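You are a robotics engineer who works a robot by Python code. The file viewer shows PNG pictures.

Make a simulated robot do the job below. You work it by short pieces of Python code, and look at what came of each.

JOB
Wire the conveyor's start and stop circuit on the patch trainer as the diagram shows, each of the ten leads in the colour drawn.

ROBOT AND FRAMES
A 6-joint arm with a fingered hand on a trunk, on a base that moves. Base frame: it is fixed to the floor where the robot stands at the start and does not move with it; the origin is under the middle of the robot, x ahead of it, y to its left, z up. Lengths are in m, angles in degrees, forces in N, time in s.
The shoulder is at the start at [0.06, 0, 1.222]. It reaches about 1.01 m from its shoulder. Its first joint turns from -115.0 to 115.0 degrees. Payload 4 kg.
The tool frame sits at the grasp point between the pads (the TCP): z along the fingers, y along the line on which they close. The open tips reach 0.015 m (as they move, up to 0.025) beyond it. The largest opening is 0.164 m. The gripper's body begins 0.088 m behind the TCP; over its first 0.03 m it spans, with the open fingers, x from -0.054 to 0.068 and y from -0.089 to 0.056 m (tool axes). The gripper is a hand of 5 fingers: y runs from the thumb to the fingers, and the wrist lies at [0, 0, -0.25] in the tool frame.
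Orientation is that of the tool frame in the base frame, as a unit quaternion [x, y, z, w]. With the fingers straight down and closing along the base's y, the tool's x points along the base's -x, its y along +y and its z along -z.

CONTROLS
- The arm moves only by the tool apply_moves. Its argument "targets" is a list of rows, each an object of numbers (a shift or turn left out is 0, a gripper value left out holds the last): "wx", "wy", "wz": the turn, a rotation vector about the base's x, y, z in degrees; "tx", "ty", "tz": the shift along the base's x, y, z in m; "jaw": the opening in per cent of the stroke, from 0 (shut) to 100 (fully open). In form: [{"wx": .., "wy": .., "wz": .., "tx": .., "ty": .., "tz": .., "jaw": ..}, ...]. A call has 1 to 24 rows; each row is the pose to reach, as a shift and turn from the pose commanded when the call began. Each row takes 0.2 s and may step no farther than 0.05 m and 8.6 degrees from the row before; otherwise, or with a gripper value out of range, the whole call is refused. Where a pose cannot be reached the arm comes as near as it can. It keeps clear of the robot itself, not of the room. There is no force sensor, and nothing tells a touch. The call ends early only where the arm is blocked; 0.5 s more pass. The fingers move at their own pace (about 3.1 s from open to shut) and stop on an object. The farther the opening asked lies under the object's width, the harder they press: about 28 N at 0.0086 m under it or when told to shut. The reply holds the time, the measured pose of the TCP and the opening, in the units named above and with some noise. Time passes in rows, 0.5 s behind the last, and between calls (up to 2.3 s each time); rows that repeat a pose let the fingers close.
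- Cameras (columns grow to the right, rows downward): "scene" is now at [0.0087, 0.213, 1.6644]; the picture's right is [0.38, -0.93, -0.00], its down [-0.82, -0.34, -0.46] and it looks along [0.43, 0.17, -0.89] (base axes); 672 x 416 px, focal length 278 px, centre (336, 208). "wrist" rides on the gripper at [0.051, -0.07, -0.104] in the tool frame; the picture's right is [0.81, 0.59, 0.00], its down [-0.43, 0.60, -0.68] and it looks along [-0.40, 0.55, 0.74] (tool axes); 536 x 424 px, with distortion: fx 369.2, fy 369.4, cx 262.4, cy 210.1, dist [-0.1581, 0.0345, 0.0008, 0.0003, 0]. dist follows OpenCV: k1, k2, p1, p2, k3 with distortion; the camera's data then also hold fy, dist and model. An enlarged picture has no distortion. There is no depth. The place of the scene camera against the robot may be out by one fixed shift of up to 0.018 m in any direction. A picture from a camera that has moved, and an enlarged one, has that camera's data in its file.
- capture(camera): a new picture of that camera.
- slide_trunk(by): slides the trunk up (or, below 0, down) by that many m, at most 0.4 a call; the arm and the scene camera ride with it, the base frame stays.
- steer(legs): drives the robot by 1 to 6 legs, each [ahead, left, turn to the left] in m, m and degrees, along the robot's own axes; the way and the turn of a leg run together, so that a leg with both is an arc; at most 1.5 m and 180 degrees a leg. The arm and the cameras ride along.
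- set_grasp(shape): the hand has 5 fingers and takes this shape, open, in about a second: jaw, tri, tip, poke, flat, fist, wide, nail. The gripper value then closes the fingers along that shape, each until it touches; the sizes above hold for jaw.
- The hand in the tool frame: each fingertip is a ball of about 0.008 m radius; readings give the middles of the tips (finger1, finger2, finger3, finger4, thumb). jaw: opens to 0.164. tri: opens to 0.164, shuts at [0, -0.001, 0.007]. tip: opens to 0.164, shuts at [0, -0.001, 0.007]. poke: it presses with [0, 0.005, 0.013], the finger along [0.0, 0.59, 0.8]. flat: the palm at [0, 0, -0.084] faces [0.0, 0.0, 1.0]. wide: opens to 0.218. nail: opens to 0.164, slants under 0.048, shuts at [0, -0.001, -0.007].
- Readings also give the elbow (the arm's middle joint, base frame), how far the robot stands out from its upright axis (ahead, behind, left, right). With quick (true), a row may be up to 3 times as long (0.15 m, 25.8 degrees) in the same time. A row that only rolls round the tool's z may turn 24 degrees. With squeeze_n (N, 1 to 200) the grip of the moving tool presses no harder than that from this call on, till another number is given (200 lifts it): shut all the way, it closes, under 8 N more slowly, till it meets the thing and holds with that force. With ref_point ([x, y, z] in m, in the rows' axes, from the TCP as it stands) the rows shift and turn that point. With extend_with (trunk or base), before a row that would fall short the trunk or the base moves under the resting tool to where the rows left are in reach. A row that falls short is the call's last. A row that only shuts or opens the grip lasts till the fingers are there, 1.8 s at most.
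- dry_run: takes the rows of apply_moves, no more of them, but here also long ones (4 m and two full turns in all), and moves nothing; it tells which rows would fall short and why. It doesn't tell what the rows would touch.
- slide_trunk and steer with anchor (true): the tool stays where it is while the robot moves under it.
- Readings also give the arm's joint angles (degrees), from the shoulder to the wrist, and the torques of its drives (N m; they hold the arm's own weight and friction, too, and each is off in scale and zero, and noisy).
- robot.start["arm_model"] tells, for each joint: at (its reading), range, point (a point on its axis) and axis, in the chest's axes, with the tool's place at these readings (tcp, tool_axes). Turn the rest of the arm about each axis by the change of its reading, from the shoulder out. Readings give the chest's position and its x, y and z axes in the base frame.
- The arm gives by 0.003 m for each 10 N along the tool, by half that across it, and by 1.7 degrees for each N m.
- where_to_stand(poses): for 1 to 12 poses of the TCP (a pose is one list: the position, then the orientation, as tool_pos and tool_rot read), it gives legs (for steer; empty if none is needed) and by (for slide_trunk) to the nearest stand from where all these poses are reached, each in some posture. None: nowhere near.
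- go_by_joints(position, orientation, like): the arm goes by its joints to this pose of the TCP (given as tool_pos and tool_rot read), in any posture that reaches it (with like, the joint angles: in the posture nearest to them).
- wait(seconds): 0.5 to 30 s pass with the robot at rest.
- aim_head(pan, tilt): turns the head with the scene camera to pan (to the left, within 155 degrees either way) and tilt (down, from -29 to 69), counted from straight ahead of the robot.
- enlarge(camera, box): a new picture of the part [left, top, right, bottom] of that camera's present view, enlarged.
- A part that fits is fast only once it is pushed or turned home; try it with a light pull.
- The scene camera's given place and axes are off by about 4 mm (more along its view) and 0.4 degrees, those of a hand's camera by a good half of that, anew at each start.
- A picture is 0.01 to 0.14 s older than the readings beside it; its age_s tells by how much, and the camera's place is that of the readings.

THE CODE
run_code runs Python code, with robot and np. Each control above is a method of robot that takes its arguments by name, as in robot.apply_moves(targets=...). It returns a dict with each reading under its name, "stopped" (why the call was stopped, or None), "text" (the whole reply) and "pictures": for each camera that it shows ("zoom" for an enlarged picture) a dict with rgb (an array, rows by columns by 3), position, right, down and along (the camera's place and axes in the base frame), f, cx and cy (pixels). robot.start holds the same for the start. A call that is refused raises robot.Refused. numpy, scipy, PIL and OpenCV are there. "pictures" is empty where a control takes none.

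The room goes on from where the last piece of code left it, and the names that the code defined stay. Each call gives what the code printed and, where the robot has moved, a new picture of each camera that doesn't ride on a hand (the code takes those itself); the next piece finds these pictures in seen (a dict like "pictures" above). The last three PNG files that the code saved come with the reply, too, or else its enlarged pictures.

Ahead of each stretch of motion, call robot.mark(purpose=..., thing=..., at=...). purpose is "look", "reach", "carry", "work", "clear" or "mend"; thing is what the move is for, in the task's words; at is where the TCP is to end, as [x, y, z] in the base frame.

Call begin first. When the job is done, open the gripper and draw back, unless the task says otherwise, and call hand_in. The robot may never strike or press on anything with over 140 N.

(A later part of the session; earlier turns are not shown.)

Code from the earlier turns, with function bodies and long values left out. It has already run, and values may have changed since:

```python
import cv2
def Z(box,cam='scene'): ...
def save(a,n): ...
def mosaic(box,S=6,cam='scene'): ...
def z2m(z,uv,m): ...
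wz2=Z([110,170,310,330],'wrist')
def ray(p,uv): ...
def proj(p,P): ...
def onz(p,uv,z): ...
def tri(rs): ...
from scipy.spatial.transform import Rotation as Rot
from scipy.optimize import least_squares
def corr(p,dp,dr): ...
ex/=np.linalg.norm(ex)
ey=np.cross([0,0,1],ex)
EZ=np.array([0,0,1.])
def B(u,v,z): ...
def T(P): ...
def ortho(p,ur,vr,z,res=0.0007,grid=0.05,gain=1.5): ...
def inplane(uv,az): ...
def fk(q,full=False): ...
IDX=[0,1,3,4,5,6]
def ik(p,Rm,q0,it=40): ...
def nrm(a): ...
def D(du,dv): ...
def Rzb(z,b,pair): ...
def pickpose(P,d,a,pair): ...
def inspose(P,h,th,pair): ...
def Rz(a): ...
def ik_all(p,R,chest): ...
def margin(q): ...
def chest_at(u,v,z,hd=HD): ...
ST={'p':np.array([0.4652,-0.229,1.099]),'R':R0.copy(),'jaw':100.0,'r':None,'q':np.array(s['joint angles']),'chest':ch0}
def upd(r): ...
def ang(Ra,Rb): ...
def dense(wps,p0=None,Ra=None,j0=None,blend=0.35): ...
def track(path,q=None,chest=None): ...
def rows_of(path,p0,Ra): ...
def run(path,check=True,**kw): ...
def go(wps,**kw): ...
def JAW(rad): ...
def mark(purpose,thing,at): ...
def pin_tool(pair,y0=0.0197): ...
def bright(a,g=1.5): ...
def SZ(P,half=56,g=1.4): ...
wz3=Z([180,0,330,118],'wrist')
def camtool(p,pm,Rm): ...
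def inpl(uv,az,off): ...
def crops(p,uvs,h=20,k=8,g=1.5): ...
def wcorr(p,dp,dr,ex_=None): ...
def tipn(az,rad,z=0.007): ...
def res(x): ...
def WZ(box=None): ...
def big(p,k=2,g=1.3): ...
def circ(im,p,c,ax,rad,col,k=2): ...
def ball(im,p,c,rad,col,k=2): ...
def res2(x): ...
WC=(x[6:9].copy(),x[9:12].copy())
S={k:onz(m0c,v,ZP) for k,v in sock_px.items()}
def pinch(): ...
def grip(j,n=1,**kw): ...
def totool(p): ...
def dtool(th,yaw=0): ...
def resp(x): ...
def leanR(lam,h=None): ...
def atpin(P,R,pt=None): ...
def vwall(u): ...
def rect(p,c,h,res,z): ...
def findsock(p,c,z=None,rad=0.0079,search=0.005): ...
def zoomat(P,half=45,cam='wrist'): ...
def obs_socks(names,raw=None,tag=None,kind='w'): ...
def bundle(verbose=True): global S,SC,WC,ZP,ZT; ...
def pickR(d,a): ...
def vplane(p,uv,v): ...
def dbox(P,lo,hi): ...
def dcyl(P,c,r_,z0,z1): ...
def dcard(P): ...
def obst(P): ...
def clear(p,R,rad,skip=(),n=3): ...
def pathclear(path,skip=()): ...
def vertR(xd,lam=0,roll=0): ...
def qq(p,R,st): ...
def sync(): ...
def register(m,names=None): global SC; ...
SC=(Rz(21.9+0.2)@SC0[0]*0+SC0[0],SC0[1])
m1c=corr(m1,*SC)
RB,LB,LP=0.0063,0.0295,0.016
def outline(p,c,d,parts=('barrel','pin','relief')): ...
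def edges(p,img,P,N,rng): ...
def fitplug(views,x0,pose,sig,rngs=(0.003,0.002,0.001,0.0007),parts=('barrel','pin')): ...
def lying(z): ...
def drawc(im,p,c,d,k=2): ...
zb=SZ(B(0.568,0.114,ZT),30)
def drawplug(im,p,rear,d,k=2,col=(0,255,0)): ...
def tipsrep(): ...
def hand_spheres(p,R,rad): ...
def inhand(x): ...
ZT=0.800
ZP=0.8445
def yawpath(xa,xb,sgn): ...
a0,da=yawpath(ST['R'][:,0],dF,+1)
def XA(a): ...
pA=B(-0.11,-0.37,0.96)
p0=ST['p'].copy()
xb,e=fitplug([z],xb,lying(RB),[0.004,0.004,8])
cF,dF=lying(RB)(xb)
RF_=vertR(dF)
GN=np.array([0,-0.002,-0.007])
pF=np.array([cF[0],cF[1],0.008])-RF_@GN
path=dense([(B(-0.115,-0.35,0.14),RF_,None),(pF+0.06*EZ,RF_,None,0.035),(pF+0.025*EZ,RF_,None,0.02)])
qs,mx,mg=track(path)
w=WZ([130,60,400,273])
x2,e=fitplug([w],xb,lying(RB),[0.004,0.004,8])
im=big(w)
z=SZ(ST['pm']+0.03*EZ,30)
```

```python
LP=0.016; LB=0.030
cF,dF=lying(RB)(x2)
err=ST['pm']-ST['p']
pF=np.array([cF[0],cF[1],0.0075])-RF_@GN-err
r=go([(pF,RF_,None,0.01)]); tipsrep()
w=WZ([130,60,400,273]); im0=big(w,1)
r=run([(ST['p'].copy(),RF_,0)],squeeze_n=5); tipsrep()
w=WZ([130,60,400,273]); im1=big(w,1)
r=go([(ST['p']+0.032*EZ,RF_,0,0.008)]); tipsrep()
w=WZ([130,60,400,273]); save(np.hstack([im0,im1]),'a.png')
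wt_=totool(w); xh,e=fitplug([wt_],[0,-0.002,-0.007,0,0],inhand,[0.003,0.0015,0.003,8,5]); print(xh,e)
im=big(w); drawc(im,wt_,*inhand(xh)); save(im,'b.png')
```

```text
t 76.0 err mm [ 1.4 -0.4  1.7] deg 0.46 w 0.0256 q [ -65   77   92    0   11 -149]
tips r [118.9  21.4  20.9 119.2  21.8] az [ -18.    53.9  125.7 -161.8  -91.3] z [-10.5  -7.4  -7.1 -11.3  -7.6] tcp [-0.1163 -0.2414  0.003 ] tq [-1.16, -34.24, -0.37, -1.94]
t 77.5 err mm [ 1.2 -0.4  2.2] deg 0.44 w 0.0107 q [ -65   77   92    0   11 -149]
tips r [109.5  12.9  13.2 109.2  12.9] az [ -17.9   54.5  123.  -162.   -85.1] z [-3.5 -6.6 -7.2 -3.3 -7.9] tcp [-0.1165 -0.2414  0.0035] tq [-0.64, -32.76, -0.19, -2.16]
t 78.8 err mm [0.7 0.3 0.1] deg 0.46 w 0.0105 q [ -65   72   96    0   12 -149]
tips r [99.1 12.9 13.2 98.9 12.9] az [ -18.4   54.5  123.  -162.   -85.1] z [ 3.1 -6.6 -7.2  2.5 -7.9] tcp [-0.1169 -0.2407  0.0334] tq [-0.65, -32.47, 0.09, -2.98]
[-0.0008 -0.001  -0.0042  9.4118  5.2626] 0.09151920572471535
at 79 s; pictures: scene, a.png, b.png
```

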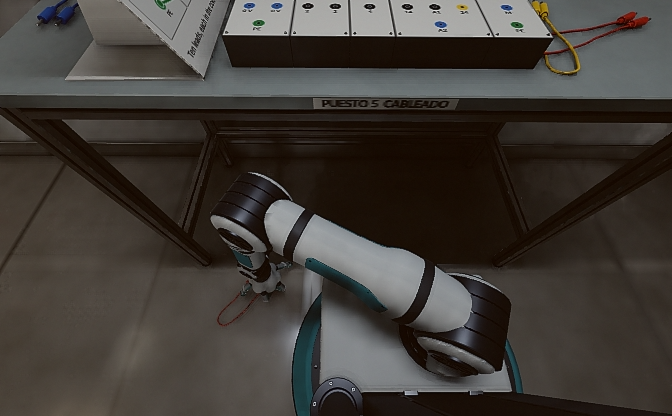

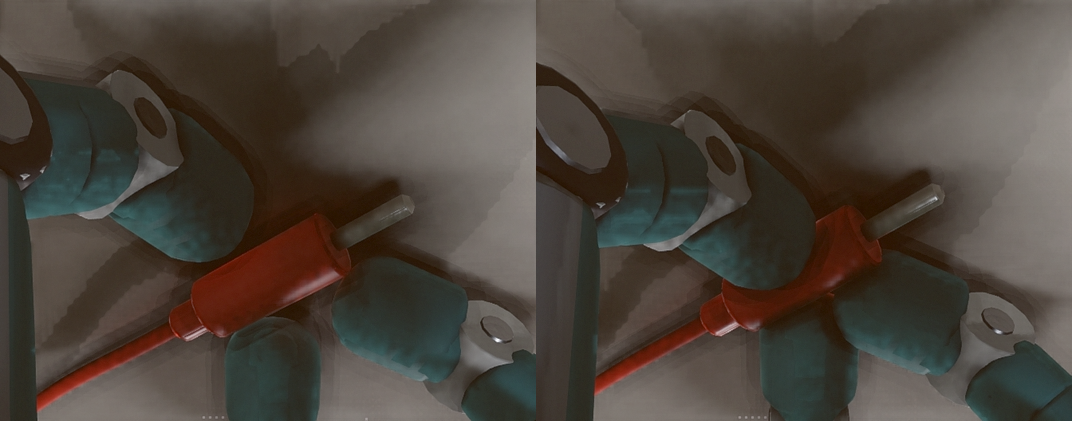

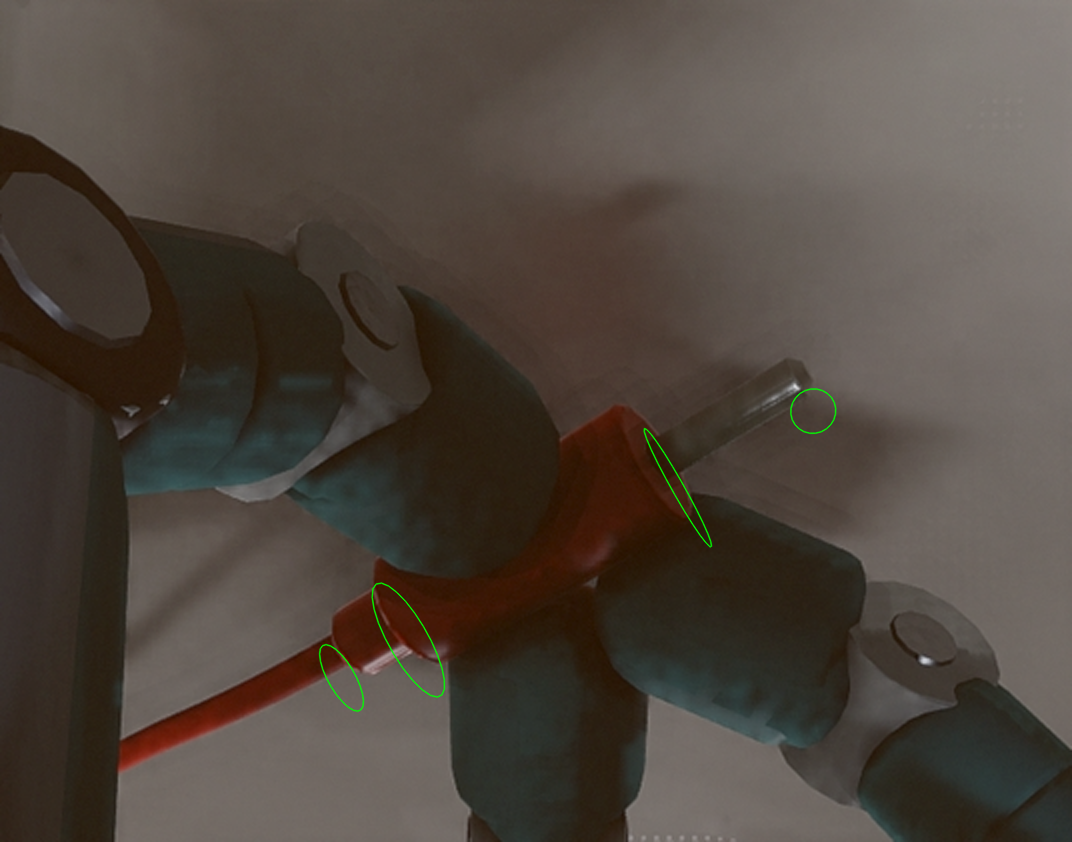

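```python
HOLD=True
def hfit(x0,box=[170,80,370,238],show=None):
    w=WZ(box); wt_=totool(w); best=None
    for dz in(0,0.002,-0.002):
        xi=np.array(x0,float); xi[2]+=dz
        xh,e=fitplug([wt_],xi,inhand,[0.003,0.0015,0.003,8,5])
        if best is None or e<best[1]: best=(xh,e)
    xh,e=best; print('in hand',np.round(xh[:3]*1000,1),np.round(xh[3:],1),'e %.3f'%e)
    im=big(w); drawc(im,wt_,*inhand(xh))
    if show: save(im,show)
    return xh,im
xh,imA=hfit([0,-0.002,-0.002,0,0])
mark('mend','red lead, back to the bench',B(0.45,-0.1,0.9))
path=dense([(ST['p']+0.05*EZ,RF_,0,0.025),(B(-0.115,-0.35,0.17),RF_,0,0.035),(B(-0.11,-0.37,0.36),RF_,0,0.04)])
r=run(path); tipsrep()
for by in(0.31,0.31):
    r=robot.slide_trunk(by=by); upd(r); print(r['stopped'],T(ST['pm']),r['chest position'])
sync(); tipsrep()
xh,imB=hfit(xh); save(np.hstack([imA[100:742,200:900],imB[100:742,200:900]]),'a.png')
```

```text
in hand [-2.4 -0.6  1.4] [5.1 0.9] e 0.070
t 81.5 err mm [-0.2 -0.5  1.8] deg 0.43 w 0.0094 q [ -81   20  125    0   35 -133]
tips r [99.1 12.9 13.3 98.9 12.8] az [ -18.4   54.5  127.  -162.   -91.3] z [ 3.1 -6.6 -7.5  2.5 -7.1] tcp [-0.1102 -0.3705  0.3618] tq [-0.66, -22.25, -0.26, -7.16]
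None [-0.1113 -0.3696  0.6711] [0.2024, 0.0065, 0.9104]
None [-0.1111 -0.3698  0.9807] [0.2024, 0.0095, 1.2201]
tips r [99.1 13.6 12.7 98.9 12.8] az [ -18.4   50.1  122.4 -162.   -91.3] z [ 3.1 -7.3 -7.4  2.5 -7.1] tcp [-0.1111 -0.3698  0.9807] tq [-0.63, -22.86, -0.22, -7.05]
in hand [-2.  -1.1  2.9] [-4.6 -2.9] e 0.091
at 92 s; pictures: scene, a.png
```

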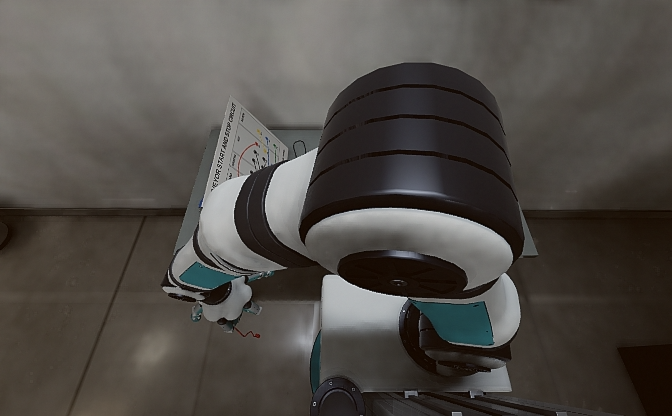

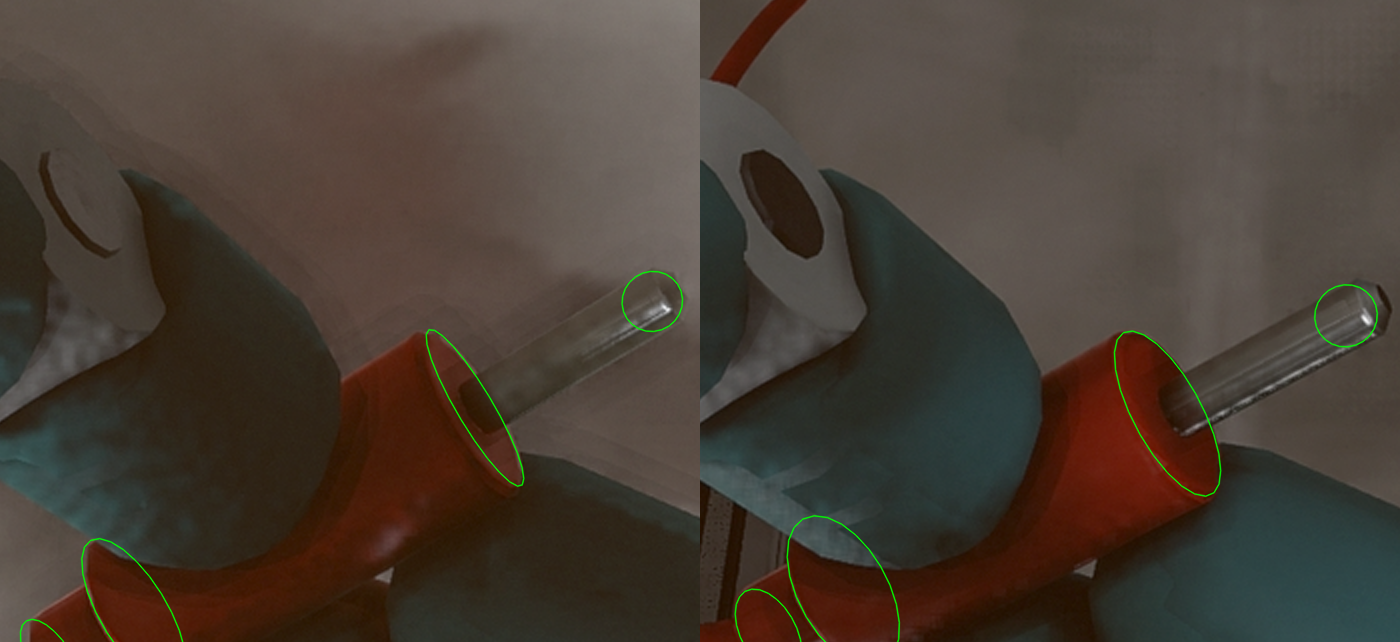

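```python
z=corr(Z([200,290,290,346]),*SC); save(big(z,1.5,1.6),'s.png')
def fitdims(p,x0,zs):
    global RB,LB,LP
    out=[]
    x=np.array(x0,float); dims=np.array([RB,LB,LP]); keep=dims.copy(); im=cv2.GaussianBlur(np.sqrt(p['rgb'].astype(np.float32)),(0,0),0.8)
    x,_=fitplug([p],x,lying(zs+RB),[0.004,0.004,8])
    for rng in(0.0015,0.001,0.0006):
        RB,LB,LP=dims; c,d=lying(zs+RB)(x); P,N=outline(p,c,d); uv,W=edges(p,im,P,N,rng); n2=proj(p,P+0.0005*N)-proj(p,P); k=np.linalg.norm(n2,axis=1)/0.0005; n2/=np.linalg.norm(n2,axis=1)[:,None]
        def f(y):
            global RB,LB,LP
            RB,LB,LP=y[3:]; c,d=lying(zs+RB)(y[:3]); P,_=outline(p,c,d)
            return np.r_[((proj(p,P)-uv)*n2).sum(1)/k*W/0.0001 if len(P)==len(uv) else np.full(len(uv),5.),(y[3:]-keep)/0.002]
        so=least_squares(f,np.r_[x,dims],x_scale=[.001,.001,1,.001,.001,.001],loss='cauchy'); x=so.x[:3]; dims=so.x[3:]
    RB,LB,LP=keep; return x,dims
print(fitdims(wcorr(wz3,*WC),[0.536,0.116,85],0.800)); print(fitdims(wcorr(wz3,*WC),[0.567,0.114,86],0.800)); print(fitdims(zb,[0.567,0.114,86],0.800))
print(fitdims(m1c,[0.223,0.207,193],0.800),fitdims(m1c,[0.217,0.237,193],0.800),fitdims(wcorr(wz2,*WC),[0.455,0.177,194],0.800))
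```

```text
(array([ 0.5361,  0.1142, 84.9947]), array([0.0064, 0.0279, 0.0172]))
(array([ 0.567 ,  0.1123, 86.1315]), array([0.0064, 0.0276, 0.0171]))
(array([ 0.5665,  0.1129, 86.5376]), array([0.0061, 0.0288, 0.0167]))
(array([  0.2254,   0.2033, 194.9852]), array([0.007 , 0.0293, 0.0162])) (array([  0.2186,   0.2336, 189.3916]), array([0.0068, 0.0298, 0.0153])) (array([  0.4569,   0.1742, 194.1991]), array([0.0065, 0.0305, 0.0157]))
at 94 s; pictures: s.png
```

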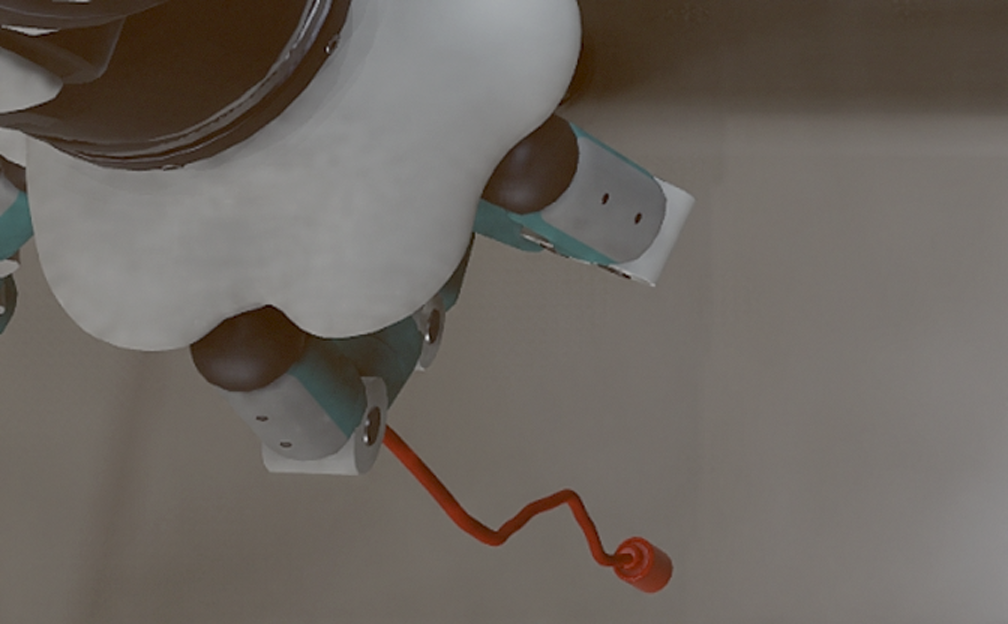

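```python
RB,LB,LP=0.0064,0.029,0.017
def XT(a): return np.cos(np.radians(a))*ex+np.sin(np.radians(a))*ey
def outR(p,xa,tilt):
    sh=ST['chest'][0]+ST['chest'][1]@np.array([0.059,0,0]); rad=nrm((p-sh)*[1,1,0]); ax=np.cross(EZ,rad)
    return Rot.from_rotvec(-ax*np.radians(tilt)).as_matrix()@vertR(XT(xa))
def W(u,v,z,xa,tilt=0,jaw=None,st=0.04): p=B(u,v,z); return (p,outR(p,xa,tilt),jaw,st)
def xang(R=None): R=ST['R'] if R is None else R; return np.degrees(np.arctan2(R[:,0]@ey,R[:,0]@ex))
print(xang())
path=dense([W(-0.17,-0.33,1.2,10,10),W(-0.15,-0.2,1.37,-25,30),W(0.1,0.05,1.38,-80,32,st=0.035),W(0.42,0.12,1.38,-130,32,st=0.03),W(0.545,0.11,1.36,-150,32,st=0.02)])
qs,mx,mg=track(path); print(len(path),mx,mg); print(np.round(qs[::4][:,IDX]))
```

```text
34.237404406544385
39 4.234504875834862 3.5077639439775687
[[ -80.   15.  124.    0.   39. -130.]
 [ -77.    3.  115.    0.   53. -116.]
 [ -68.   -7.  108.    1.   56. -102.]
 [ -56.  -13.  106.   -0.   56.  -90.]
 [ -39.  -14.  107.    0.   55.  -85.]
 [ -24.  -10.  104.    0.   55.  -79.]
 [ -11.  -10.  103.    1.   54.  -73.]
 [   2.   -7.  101.    1.   54.  -68.]
 [  13.   -2.   95.    0.   54.  -62.]
 [  21.    1.   93.    0.   53.  -57.]]
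at 94 s; pictures: none, as the robot has not moved
```

```python
path=dense([W(-0.15,-0.26,1.2,5,10),W(-0.13,-0.17,1.37,-25,22),W(0.1,0.09,1.38,-80,26,st=0.035),W(0.42,0.14,1.38,-130,28,st=0.03),W(0.545,0.11,1.36,-150,28,st=0.02)])
qs,mx,mg=track(path); print(len(path),mx,mg); print(np.round(qs[::4][:,IDX]))
dr=robot.dry_run(targets=rows_of(path[1::2],ST['p'],ST['R'])); print(dr['text'][:600])
```

```text
39 4.057825050284752 10.759426103449751
[[ -78.   15.  124.    0.   39. -131.]
 [ -71.    4.  116.    0.   52. -120.]
 [ -62.   -3.  105.    0.   62. -106.]
 [ -51.   -7.   98.    0.   65.  -94.]
 [ -35.   -6.   98.    1.   63.  -88.]
 [ -22.   -1.   92.    0.   63.  -80.]
 [ -10.   -1.   93.    0.   61.  -74.]
 [   3.    0.   92.    0.   61.  -68.]
 [  13.    4.   88.    0.   60.  -61.]
 [  21.    5.   88.    0.   59.  -56.]]
would fall short: row 19 (row 19: joint 5 at its end (1 is at the shoulder); short by 0.03 m and 262.0 degrees; another posture of the arm reaches the last pose; with extend_with the robot looks for a place from which the rows are in reach)
fingertips at the last pose, as now bent (base frame): [[0.77, 0.053, 1.316], [0.848, 0.036, 1.369], [0.859, 0.027, 1.375], [0.904, -0.055, 1.39], [0.841, 0.013, 1.367]]
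at 96 s; pictures: scene
```

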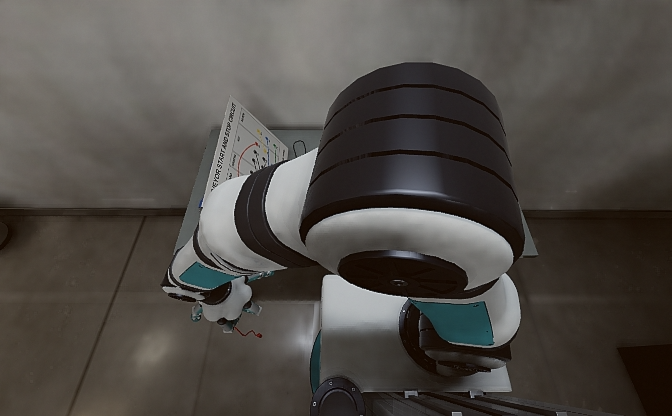

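```python
def rows_of(path,p0,Ra):
    o=[];pw=np.zeros(3)
    for p,R,j in path:
        w=np.degrees(Rot.from_matrix(R@Ra.T).as_rotvec()); n=np.linalg.norm(w)
        if n>90 and np.linalg.norm(w-360*w/n-pw)<np.linalg.norm(w-pw): w=w-360*w/n
        pw=w; d=p-p0
        o.append(dict(wx=float(w[0]),wy=float(w[1]),wz=float(w[2]),tx=float(d[0]),ty=float(d[1]),tz=float(d[2]),jaw=float(np.clip(j,0,100))))
    return o
dr=robot.dry_run(targets=rows_of(path[1::2],ST['p'],ST['R'])); print(dr['text'][:200])
if 'short' not in dr['text'].split('\n')[0] or 'no row' in dr['text'] or 'none' in dr['text'].split('\n')[0]:
    r=run(path); tipsrep()
    z=SZ(B(0.58,0.12,0.98),75); save(big(z,1.5,1.5),'s.png')
```

```text
every row is in reach
fingertips at the last pose, as now bent (base frame): [[0.77, 0.053, 1.316], [0.848, 0.036, 1.369], [0.859, 0.027, 1.375], [0.904, -0.055, 1.39], [0.841, 0.013, 1.367]]
t 106.4 err mm [-0.4 -0.2  3.6] deg 0.23 w 0.0101 q [ 24   5  88   0  59 -53]
tips r [99.1 13.6 12.4 98.9 12. ] az [ -18.4   50.1  125.5 -162.   -88.6] z [ 3.1 -7.3 -6.9  2.5 -8.4] tcp [0.5446 0.1098 1.3636] tq [-0.85, -21.81, -0.46, -11.3]
at 108 s; pictures: scene, s.png
```

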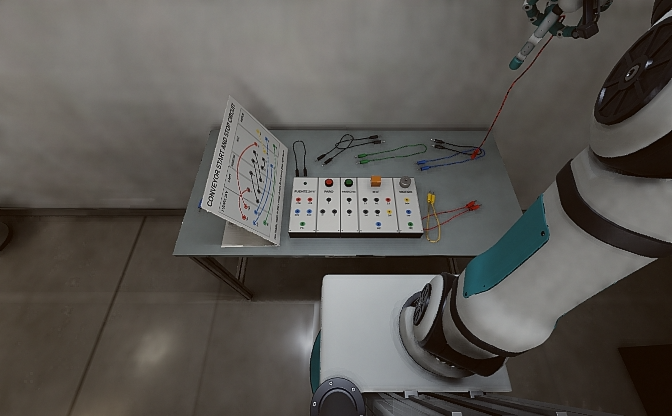

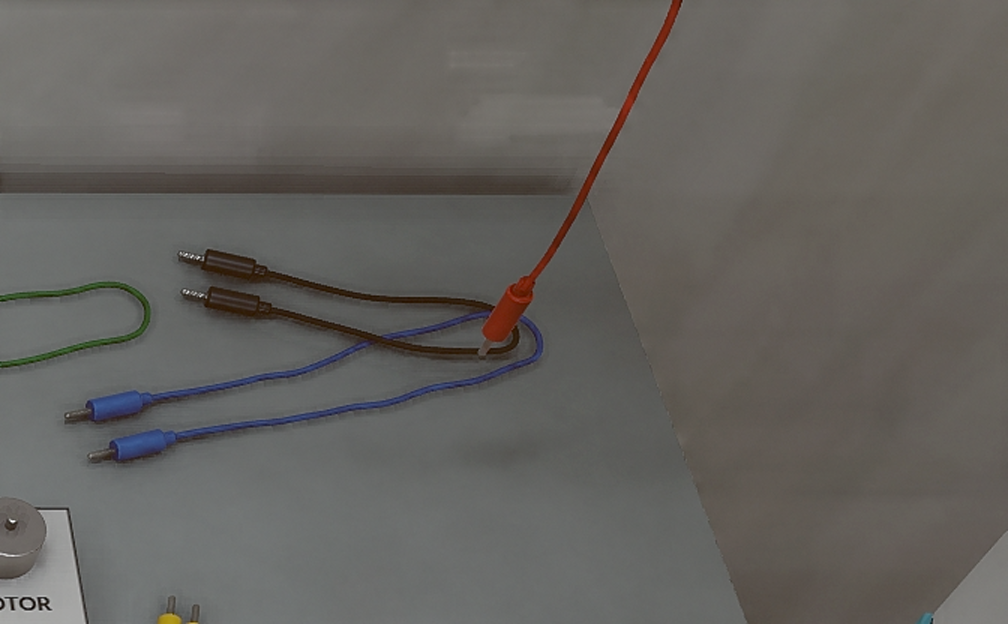

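```python
TIPH=np.array([0.0285,-0.001,-0.002])
R20=vertR(-ex,20)
pH=B(0.403+0.002+0.012,-0.105,ZP-0.004)-R20@TIPH
mark('work','red lead, first plug: swing it upright at the trainer corner',pH)
path=dense([W(0.545,0.07,1.27,-155,24,st=0.025),W(0.52,0.01,1.17,-160,16,st=0.025),(B(0.47,-0.09,0.96),vertR(XT(-175),15),None,0.035),(pH+0.03*EZ+0.01*ex,R20,None,0.025),(pH,R20,None,0.012)])
qs,mx,mg=track(path); print(len(path),mx,mg,pathclear(path)); print(np.round(qs[::3][:,IDX]))
r=run(path); tipsrep()
xh,im=hfit([-0.001,-0.001,-0.002,0,0],box=[190,60,420,242],show='a.png')
z=SZ(B(0.47,-0.02,0.84),65); save(big(z,1.5,1.5),'s.png')
```

```text
22 13.532770968709627 9.839213996740199 [((0.0008, 'box', 'f-18'), 21), ((0.0029, 'box', 'f-18'), 20)]
[[ 24.   5.  92.  -0.  57. -53.]
 [ 25.   3. 102.  -0.  51. -50.]
 [ 26.   2. 111.  -0.  47. -47.]
 [ 25.   3. 121.  -4.  41. -39.]
 [ 21.   7. 131. -17.  32. -18.]
 [ 16.  17. 136. -36.  25.  12.]
 [ 12.  29. 137. -64.  21.  50.]
 [  9.  37. 135. -77.  20.  67.]]
t 114.0 err mm [0.9 0.6 0.6] deg 0.24 w 0.0101 q [ 10  36 136 -78  20  68]
tips r [99.1 13.6 12.4 98.9 12. ] az [ -18.4   50.1  125.5 -162.   -88.6] z [ 3.1 -7.3 -6.9  2.5 -8.4] tcp [ 0.4454 -0.1034  0.849 ] tq [-0.34, -23.77, -0.24, -2.1]
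in hand [-2.9 -2.4  0.9] [-3.5 -1.3] e 0.040
at 114 s; pictures: scene, a.png, s.png
```

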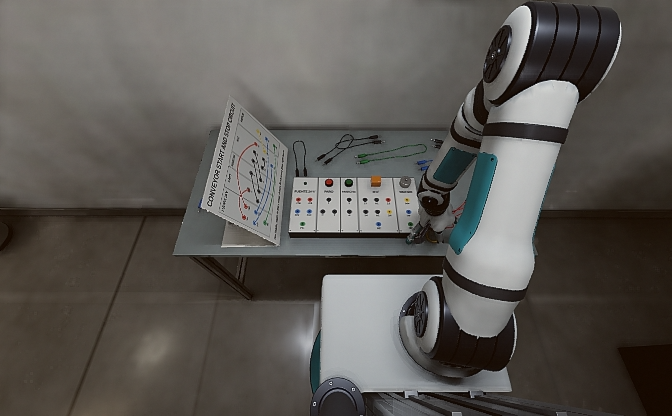

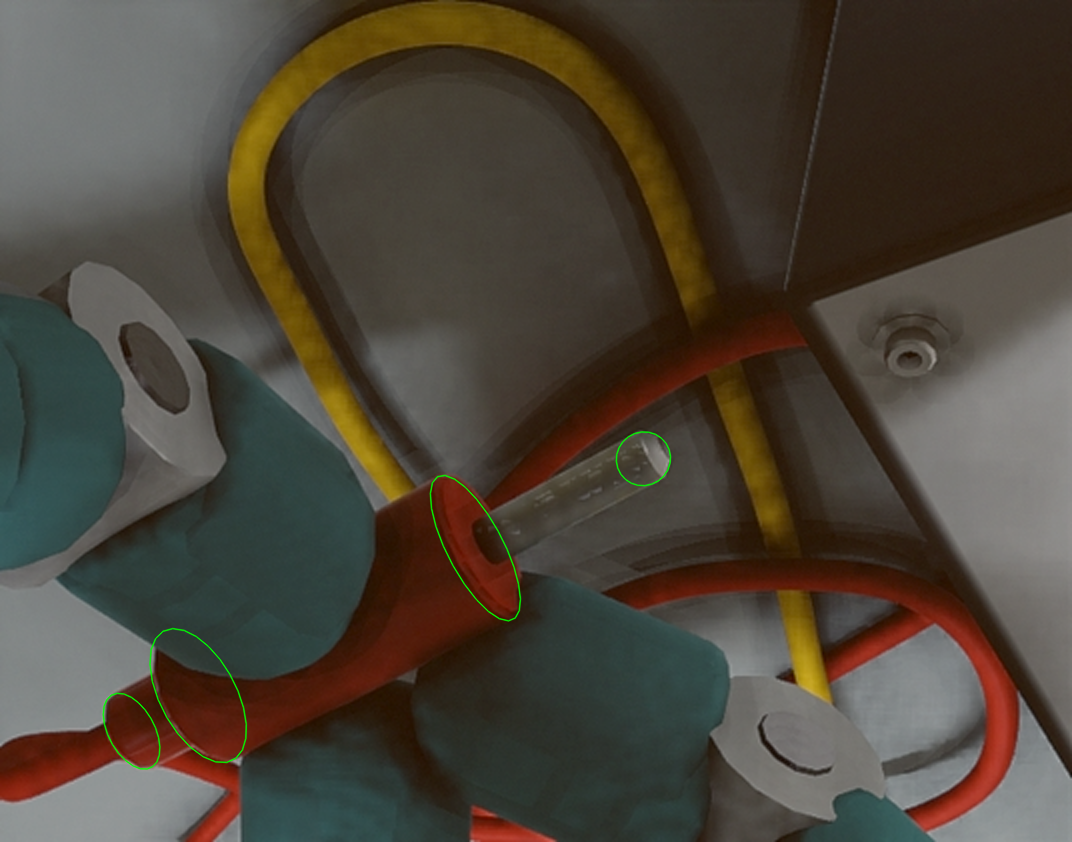

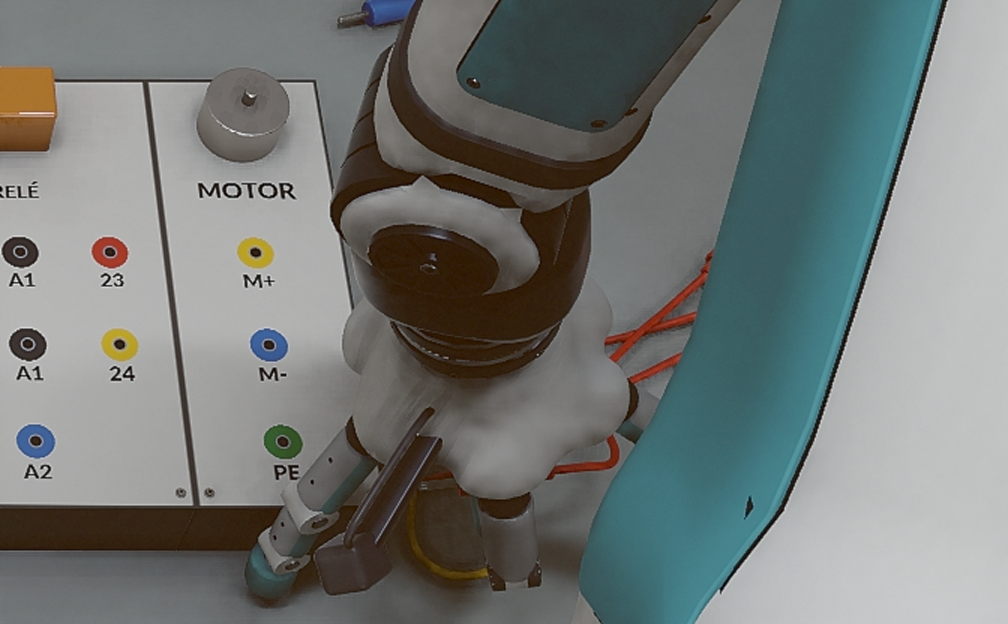

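```python
w=WZ([190,60,420,242])
for uv in((788,295),(1050,772),(815,302),(1070,212)): print(T(onz(w,np.array(uv)/2,ZP)))
TIPH=np.array([0.0272,-0.004,-0.0025]); print('tip now',T(ST['pm']+ST['Rm']@TIPH),'err',T(ST['pm'])-T(ST['p']))
```

```text
[ 0.4023 -0.1184  0.8445]
[ 0.4039 -0.0659  0.8445]
[ 0.401  -0.1172  0.8445]
[ 0.3857 -0.1173  0.8445]
tip now [ 0.4189 -0.1073  0.8421] err [0.0009 0.0006 0.0006]
at 114 s; pictures: 220_zoom.png
```

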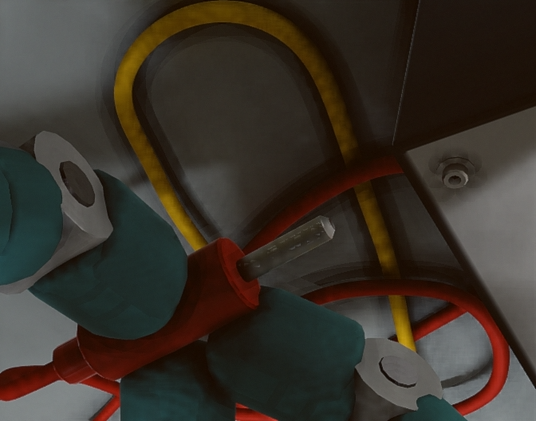

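```python
GH=np.array([0,-0.0035,-0.002]); Lp=0.0272
err=ST['pm']-ST['p']
def arcpose(C,nw,al,lam,Lp=Lp):
    """C: pin-tip centre at the wall; nw: outward wall normal"""
    R=vertR(-nw,lam); G=C+Lp*(np.cos(np.radians(al))*nw+np.sin(np.radians(al))*EZ)
    return G-R@GH-err,R,0
C=B(0.4025+0.002-0.0012,-0.1068,0.8395)
path=[arcpose(C+0.007*ex,ex,20,20),arcpose(C+0.002*ex,ex,20,20)]+[arcpose(C,ex,a,20) for a in(20,25,31,37,43,50)]
print(pathclear(path))
r=run(path); tipsrep(); print('err',T(ST['pm'])-T(ST['p']))
xh,im=hfit([-0.002,-0.003,-0.002,28,0],box=[190,60,420,242],show='a.png')
```

```text
[((-0.0033, 'box', 'f54'), 2), ((-0.0019, 'box', 'f54'), 1)]
t 116.0 err mm [ 0.7 -1.   0.8] deg 0.33 w 0.0101 q [  6  34 137 -72  21  66]
tips r [99.1 11.2 12.2 98.9 14.7] az [ -18.4   54.5  132.3 -162.   -90. ] z [ 3.1 -8.3 -6.9  2.5 -7.1] tcp [ 0.4213 -0.1049  0.8586] tq [-0.77, -22.62, -0.64, -2.35]
err [ 0.0007 -0.001   0.0008]
in hand [-2.  -3.8  0.4] [16.  -0.5] e 0.046
at 117 s; pictures: scene, a.png
```

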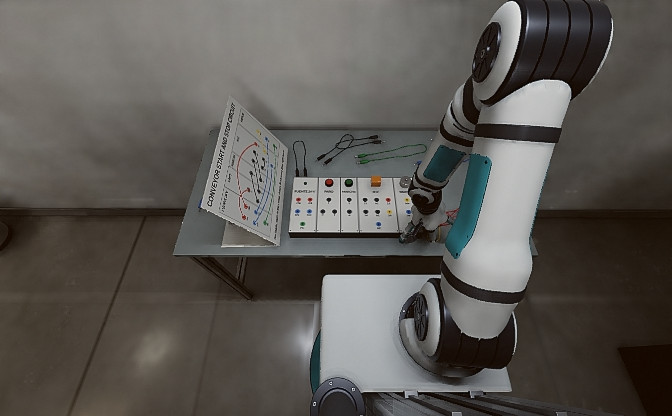

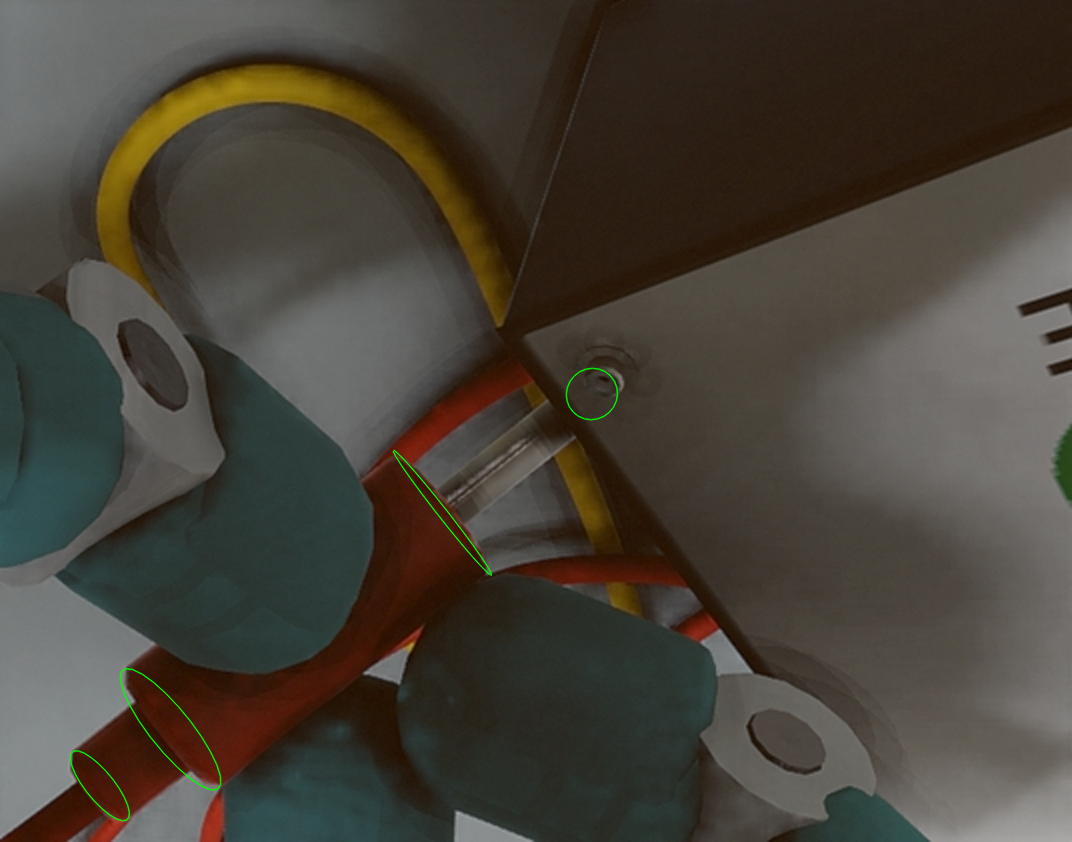

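```python
c_,d_=inhand(xh); print('tip',T(ST['pm']+ST['Rm']@(c_+0.0295*d_)),'centre',T(ST['pm']+ST['Rm']@c_))
z=SZ(B(0.2,-0.04,0.84),75)
print([np.round(1000*(T(findsock(z,S[k])[0])-T(S[k]))[:2],1) for k in('+24L','PEL','13','A2')])
z=SZ(B(0.41,-0.1,0.85),22); save(big(z,1.5,1.6),'s.png')
```

```text
tip [ 0.3995 -0.1089  0.8416] centre [ 0.4233 -0.1088  0.8589]
[array([ 0.2, -0.5]), array([ 0.1, -0.4]), array([-0.1, -0.4]), array([-0. , -0.4])]
at 117 s; pictures: s.png
```

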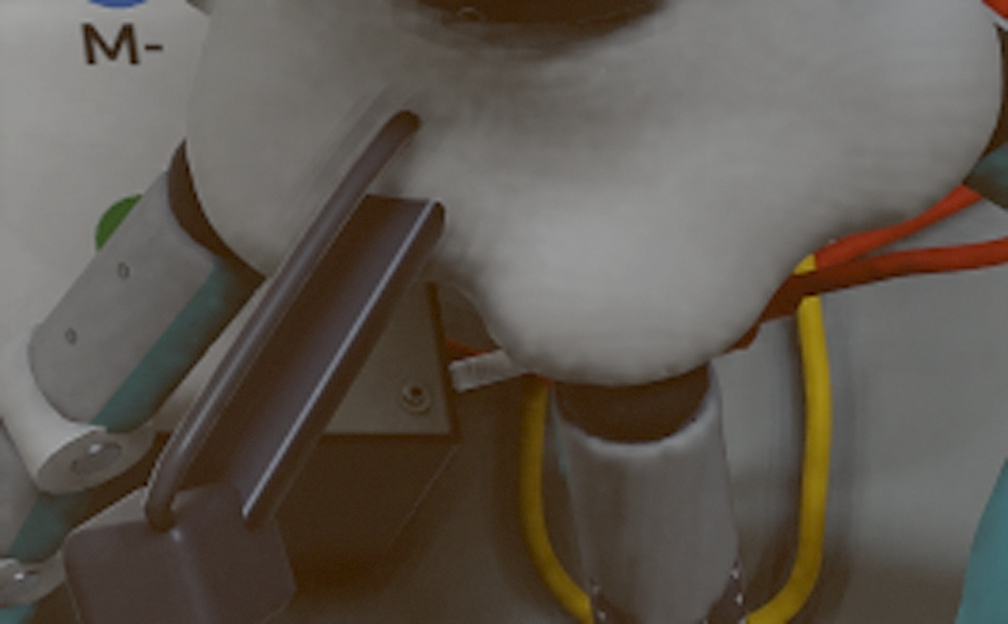

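```python
path=[arcpose(C,ex,a,l) for a,l in zip((55,60,65,70,75,80,85,89,92),(18,16,13,10,7,4,2,0,0))]
print(pathclear(path))
r=run(path); tipsrep()
w=WZ([190,40,420,222]); imA=big(w,1)
Rv=ST['R'].copy()
r=go([(ST['p']+0.004*ex+0.004*EZ,Rv,0,0.01),(ST['p']+0.004*ex+0.03*EZ,Rv,0,0.015)]); tipsrep()
w=WZ([190,40,420,222]); save(np.hstack([imA,big(w,1)]),'b.png')
w=WZ([200,50,340,160]); save(big(w),'a.png')
```

```text
[((0.001, 'box', 'tip54'), 2), ((0.0014, 'box', 'tip54'), 3)]
t 119.0 err mm [ 1.9 -0.7  0. ] deg 0.49 w 0.0 q [ 17  31 136   0  12 -16]
tips r [117.5   8.2   9.5 115.7   8. ] az [ -18.1   43.   137.6 -161.6  -83.5] z [-10.1  -6.   -5.4  -8.2  -6.6] tcp [ 0.4034 -0.1046  0.8641] tq [-0.74, -22.22, -0.15, -3.03]
t 120.2 err mm [1.9 0.9 0. ] deg 0.49 w 0.0 q [ 17  26 137   0  17 -16]
tips r [103.2   8.    7.8 107.3   5.9] az [ -18.2   38.9  140.2 -162.3  -85.2] z [ 1.1 -6.5 -5.  -1.4 -7.1] tcp [ 0.4073 -0.103   0.8941] tq [-0.61, -20.65, 0.17, -4.27]
at 120 s; pictures: scene, b.png, a.png
```

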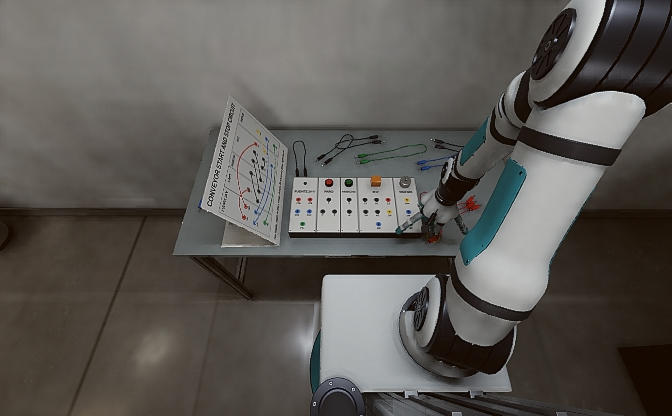

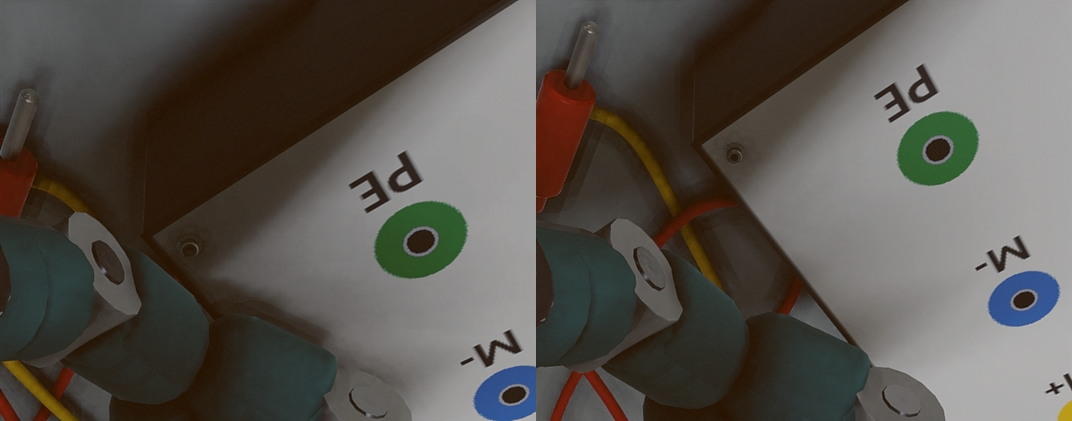

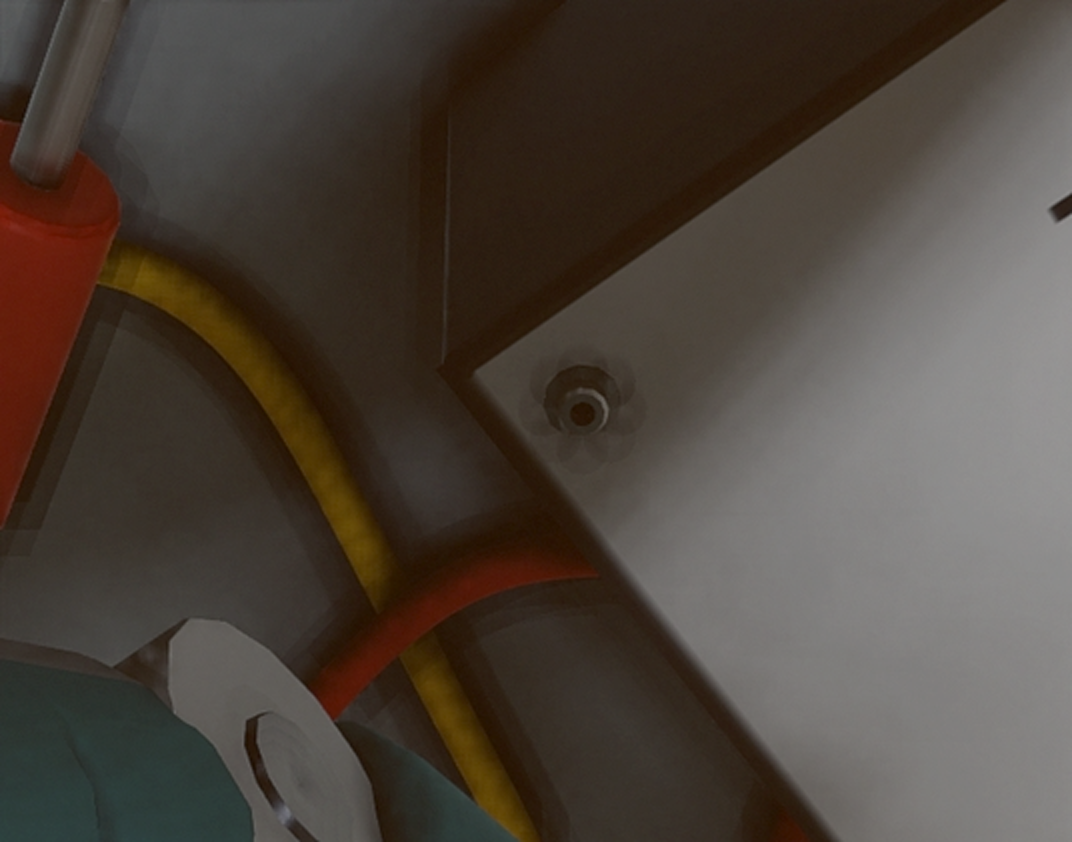

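```python
w=WZ(); save(big(w),'a.png')
z=SZ(B(0.52,0.0,0.81),65); save(big(z,1.5,1.5),'s.png')
```

```text
at 120 s; pictures: a.png, s.png
```

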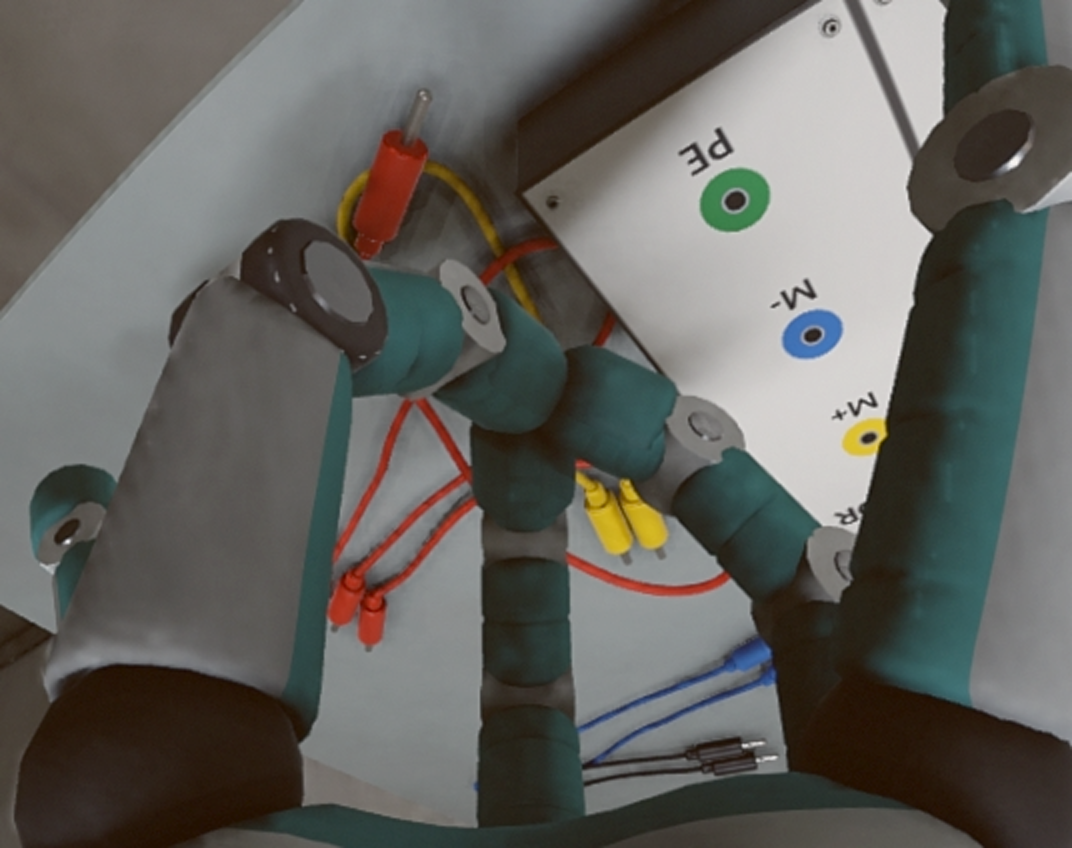

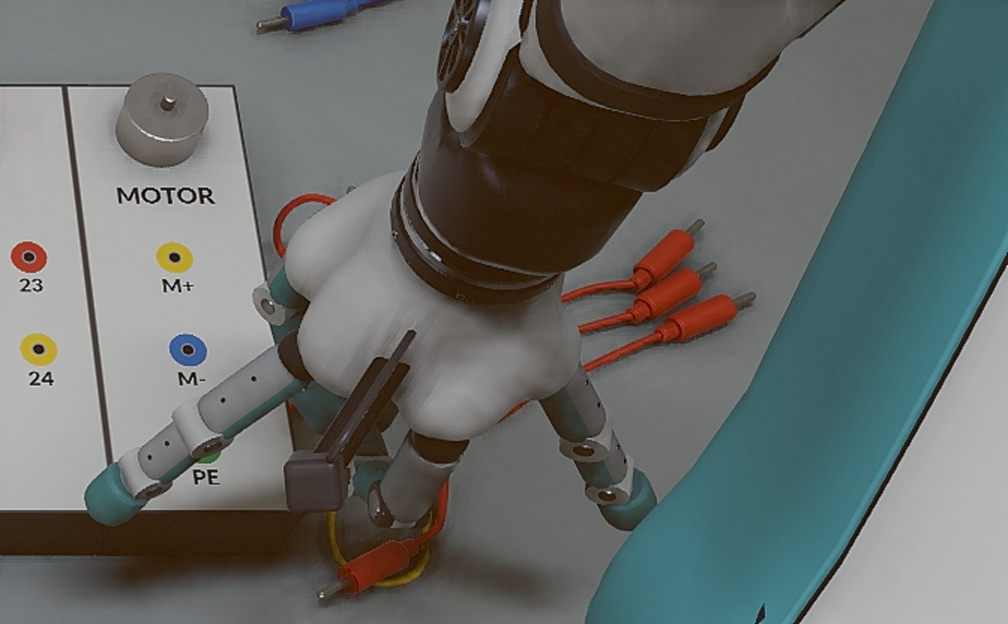

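```python
HOLD=False
mark('mend','red lead',B(0.55,0.03,0.803))
path=dense([W(0.45,-0.10,0.96,180,jaw=16),W(0.66,-0.08,1.02,180)])
r=run(path); tipsrep()
def smap(ur,vr,z=None,res=0.0004,grid=0.02,name='map.png'):
    z=ZT+0.004 if z is None else z
    p0=corr(robot.capture(camera='scene')['pictures']['scene'],*SC); uv=proj(p0,np.array([B(u,v,z) for u in ur for v in vr]))
    box=[max(0,np.floor(uv[:,0].min())-2),max(0,np.floor(uv[:,1].min())-2),min(672,uv[:,0].max()+2),min(416,uv[:,1].max()+2)]
    m=corr(mosaic([float(b) for b in box]),*SC); save(ortho(m,ur,vr,z,res=res,grid=grid),name); return m
m=smap((0.34,0.70),(-0.18,0.2))
```

```text
t 122.9 err mm [0.9 2.9 0.5] deg 0.40 w 0.026 q [ 45  25 109   0  46 -44]
tips r [116.5  21.8  20.9 118.5  20.7] az [ -17.6   52.1  125.4 -162.   -88.9] z [ -9.1  -6.7  -7.1 -10.7  -6.4] tcp [ 0.6609 -0.0771  1.0205] tq [-0.75, -27.19, -0.17, -8.29]
at 123 s; pictures: scene, map.png
```

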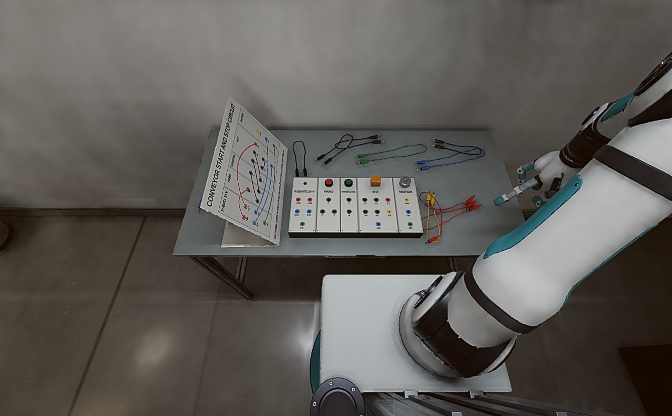

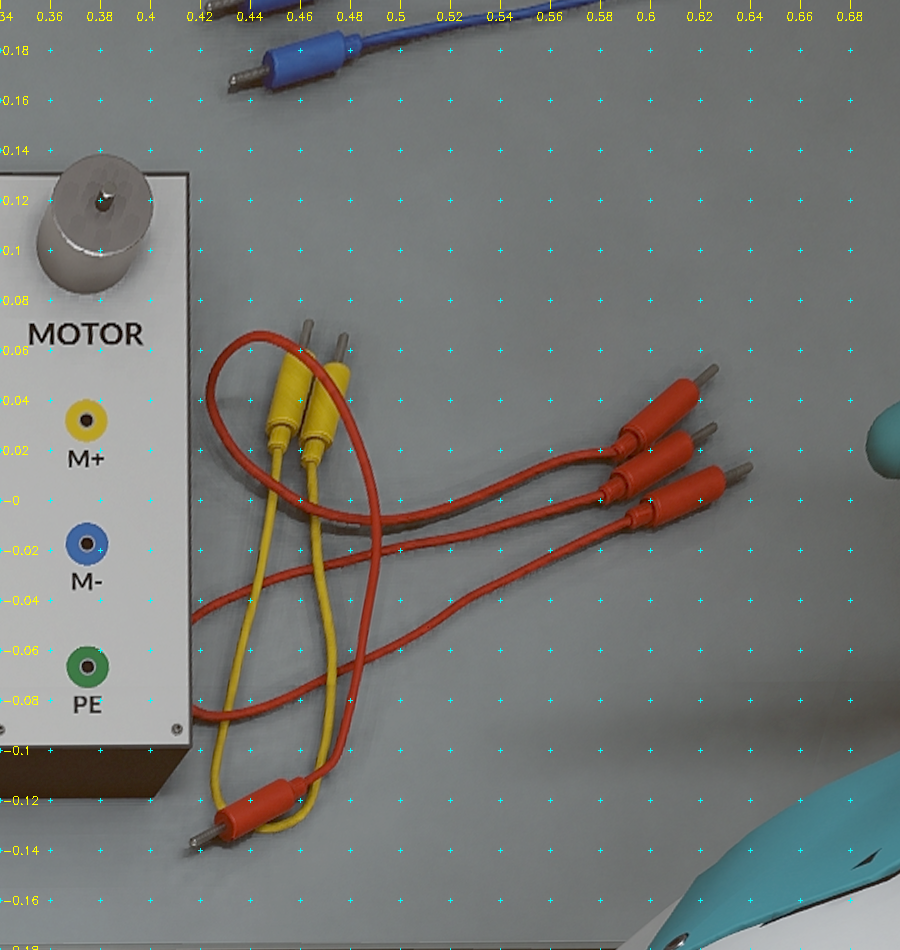

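```python
Rk=vertR(XT(180+20)); cC=B(0.553,0.0125,0)
pk=np.array([cC[0],cC[1],ZT+0.003])-Rk@np.array([0,-0.002,0])
mark('mend','red lead cord',pk)
path=dense([(pk+0.08*EZ,Rk,JAW(0.016)),(pk+0.02*EZ,Rk,None,0.025)])
print(pathclear(path),clear(pk,Rk,0.016,skip=('bench',)))
r=run(path); tipsrep()
w=WZ([150,60,400,258]); im=big(w); ball(im,w,B(0.553,0.0125,ZT+0.004),0.002,(0,255,0)); save(im,'a.png')
```

```text
[((0.008, 'bench', 'tip54'), 7), ((0.031, 'bench', 'tip54'), 6)] [(0.0491, 'box', 'tip-18'), (0.1136, 'motor', 'f54'), (0.1296, 'shaft', 'f54')]
t 125.4 err mm [ 1.9 -2.3 -2.3] deg 0.16 w 0.0163 q [ 29  50 103   0  27 -49]
tips r [116.5  14.4  16.5 116.4  15.1] az [ -17.6   53.8  125.1 -161.8  -91.5] z [-9.1 -8.2 -8.7 -9.6 -8.3] tcp [0.5542 0.0121 0.8207] tq [-0.76, -31.52, -0.19, -5.34]
at 125 s; pictures: scene, a.png
```

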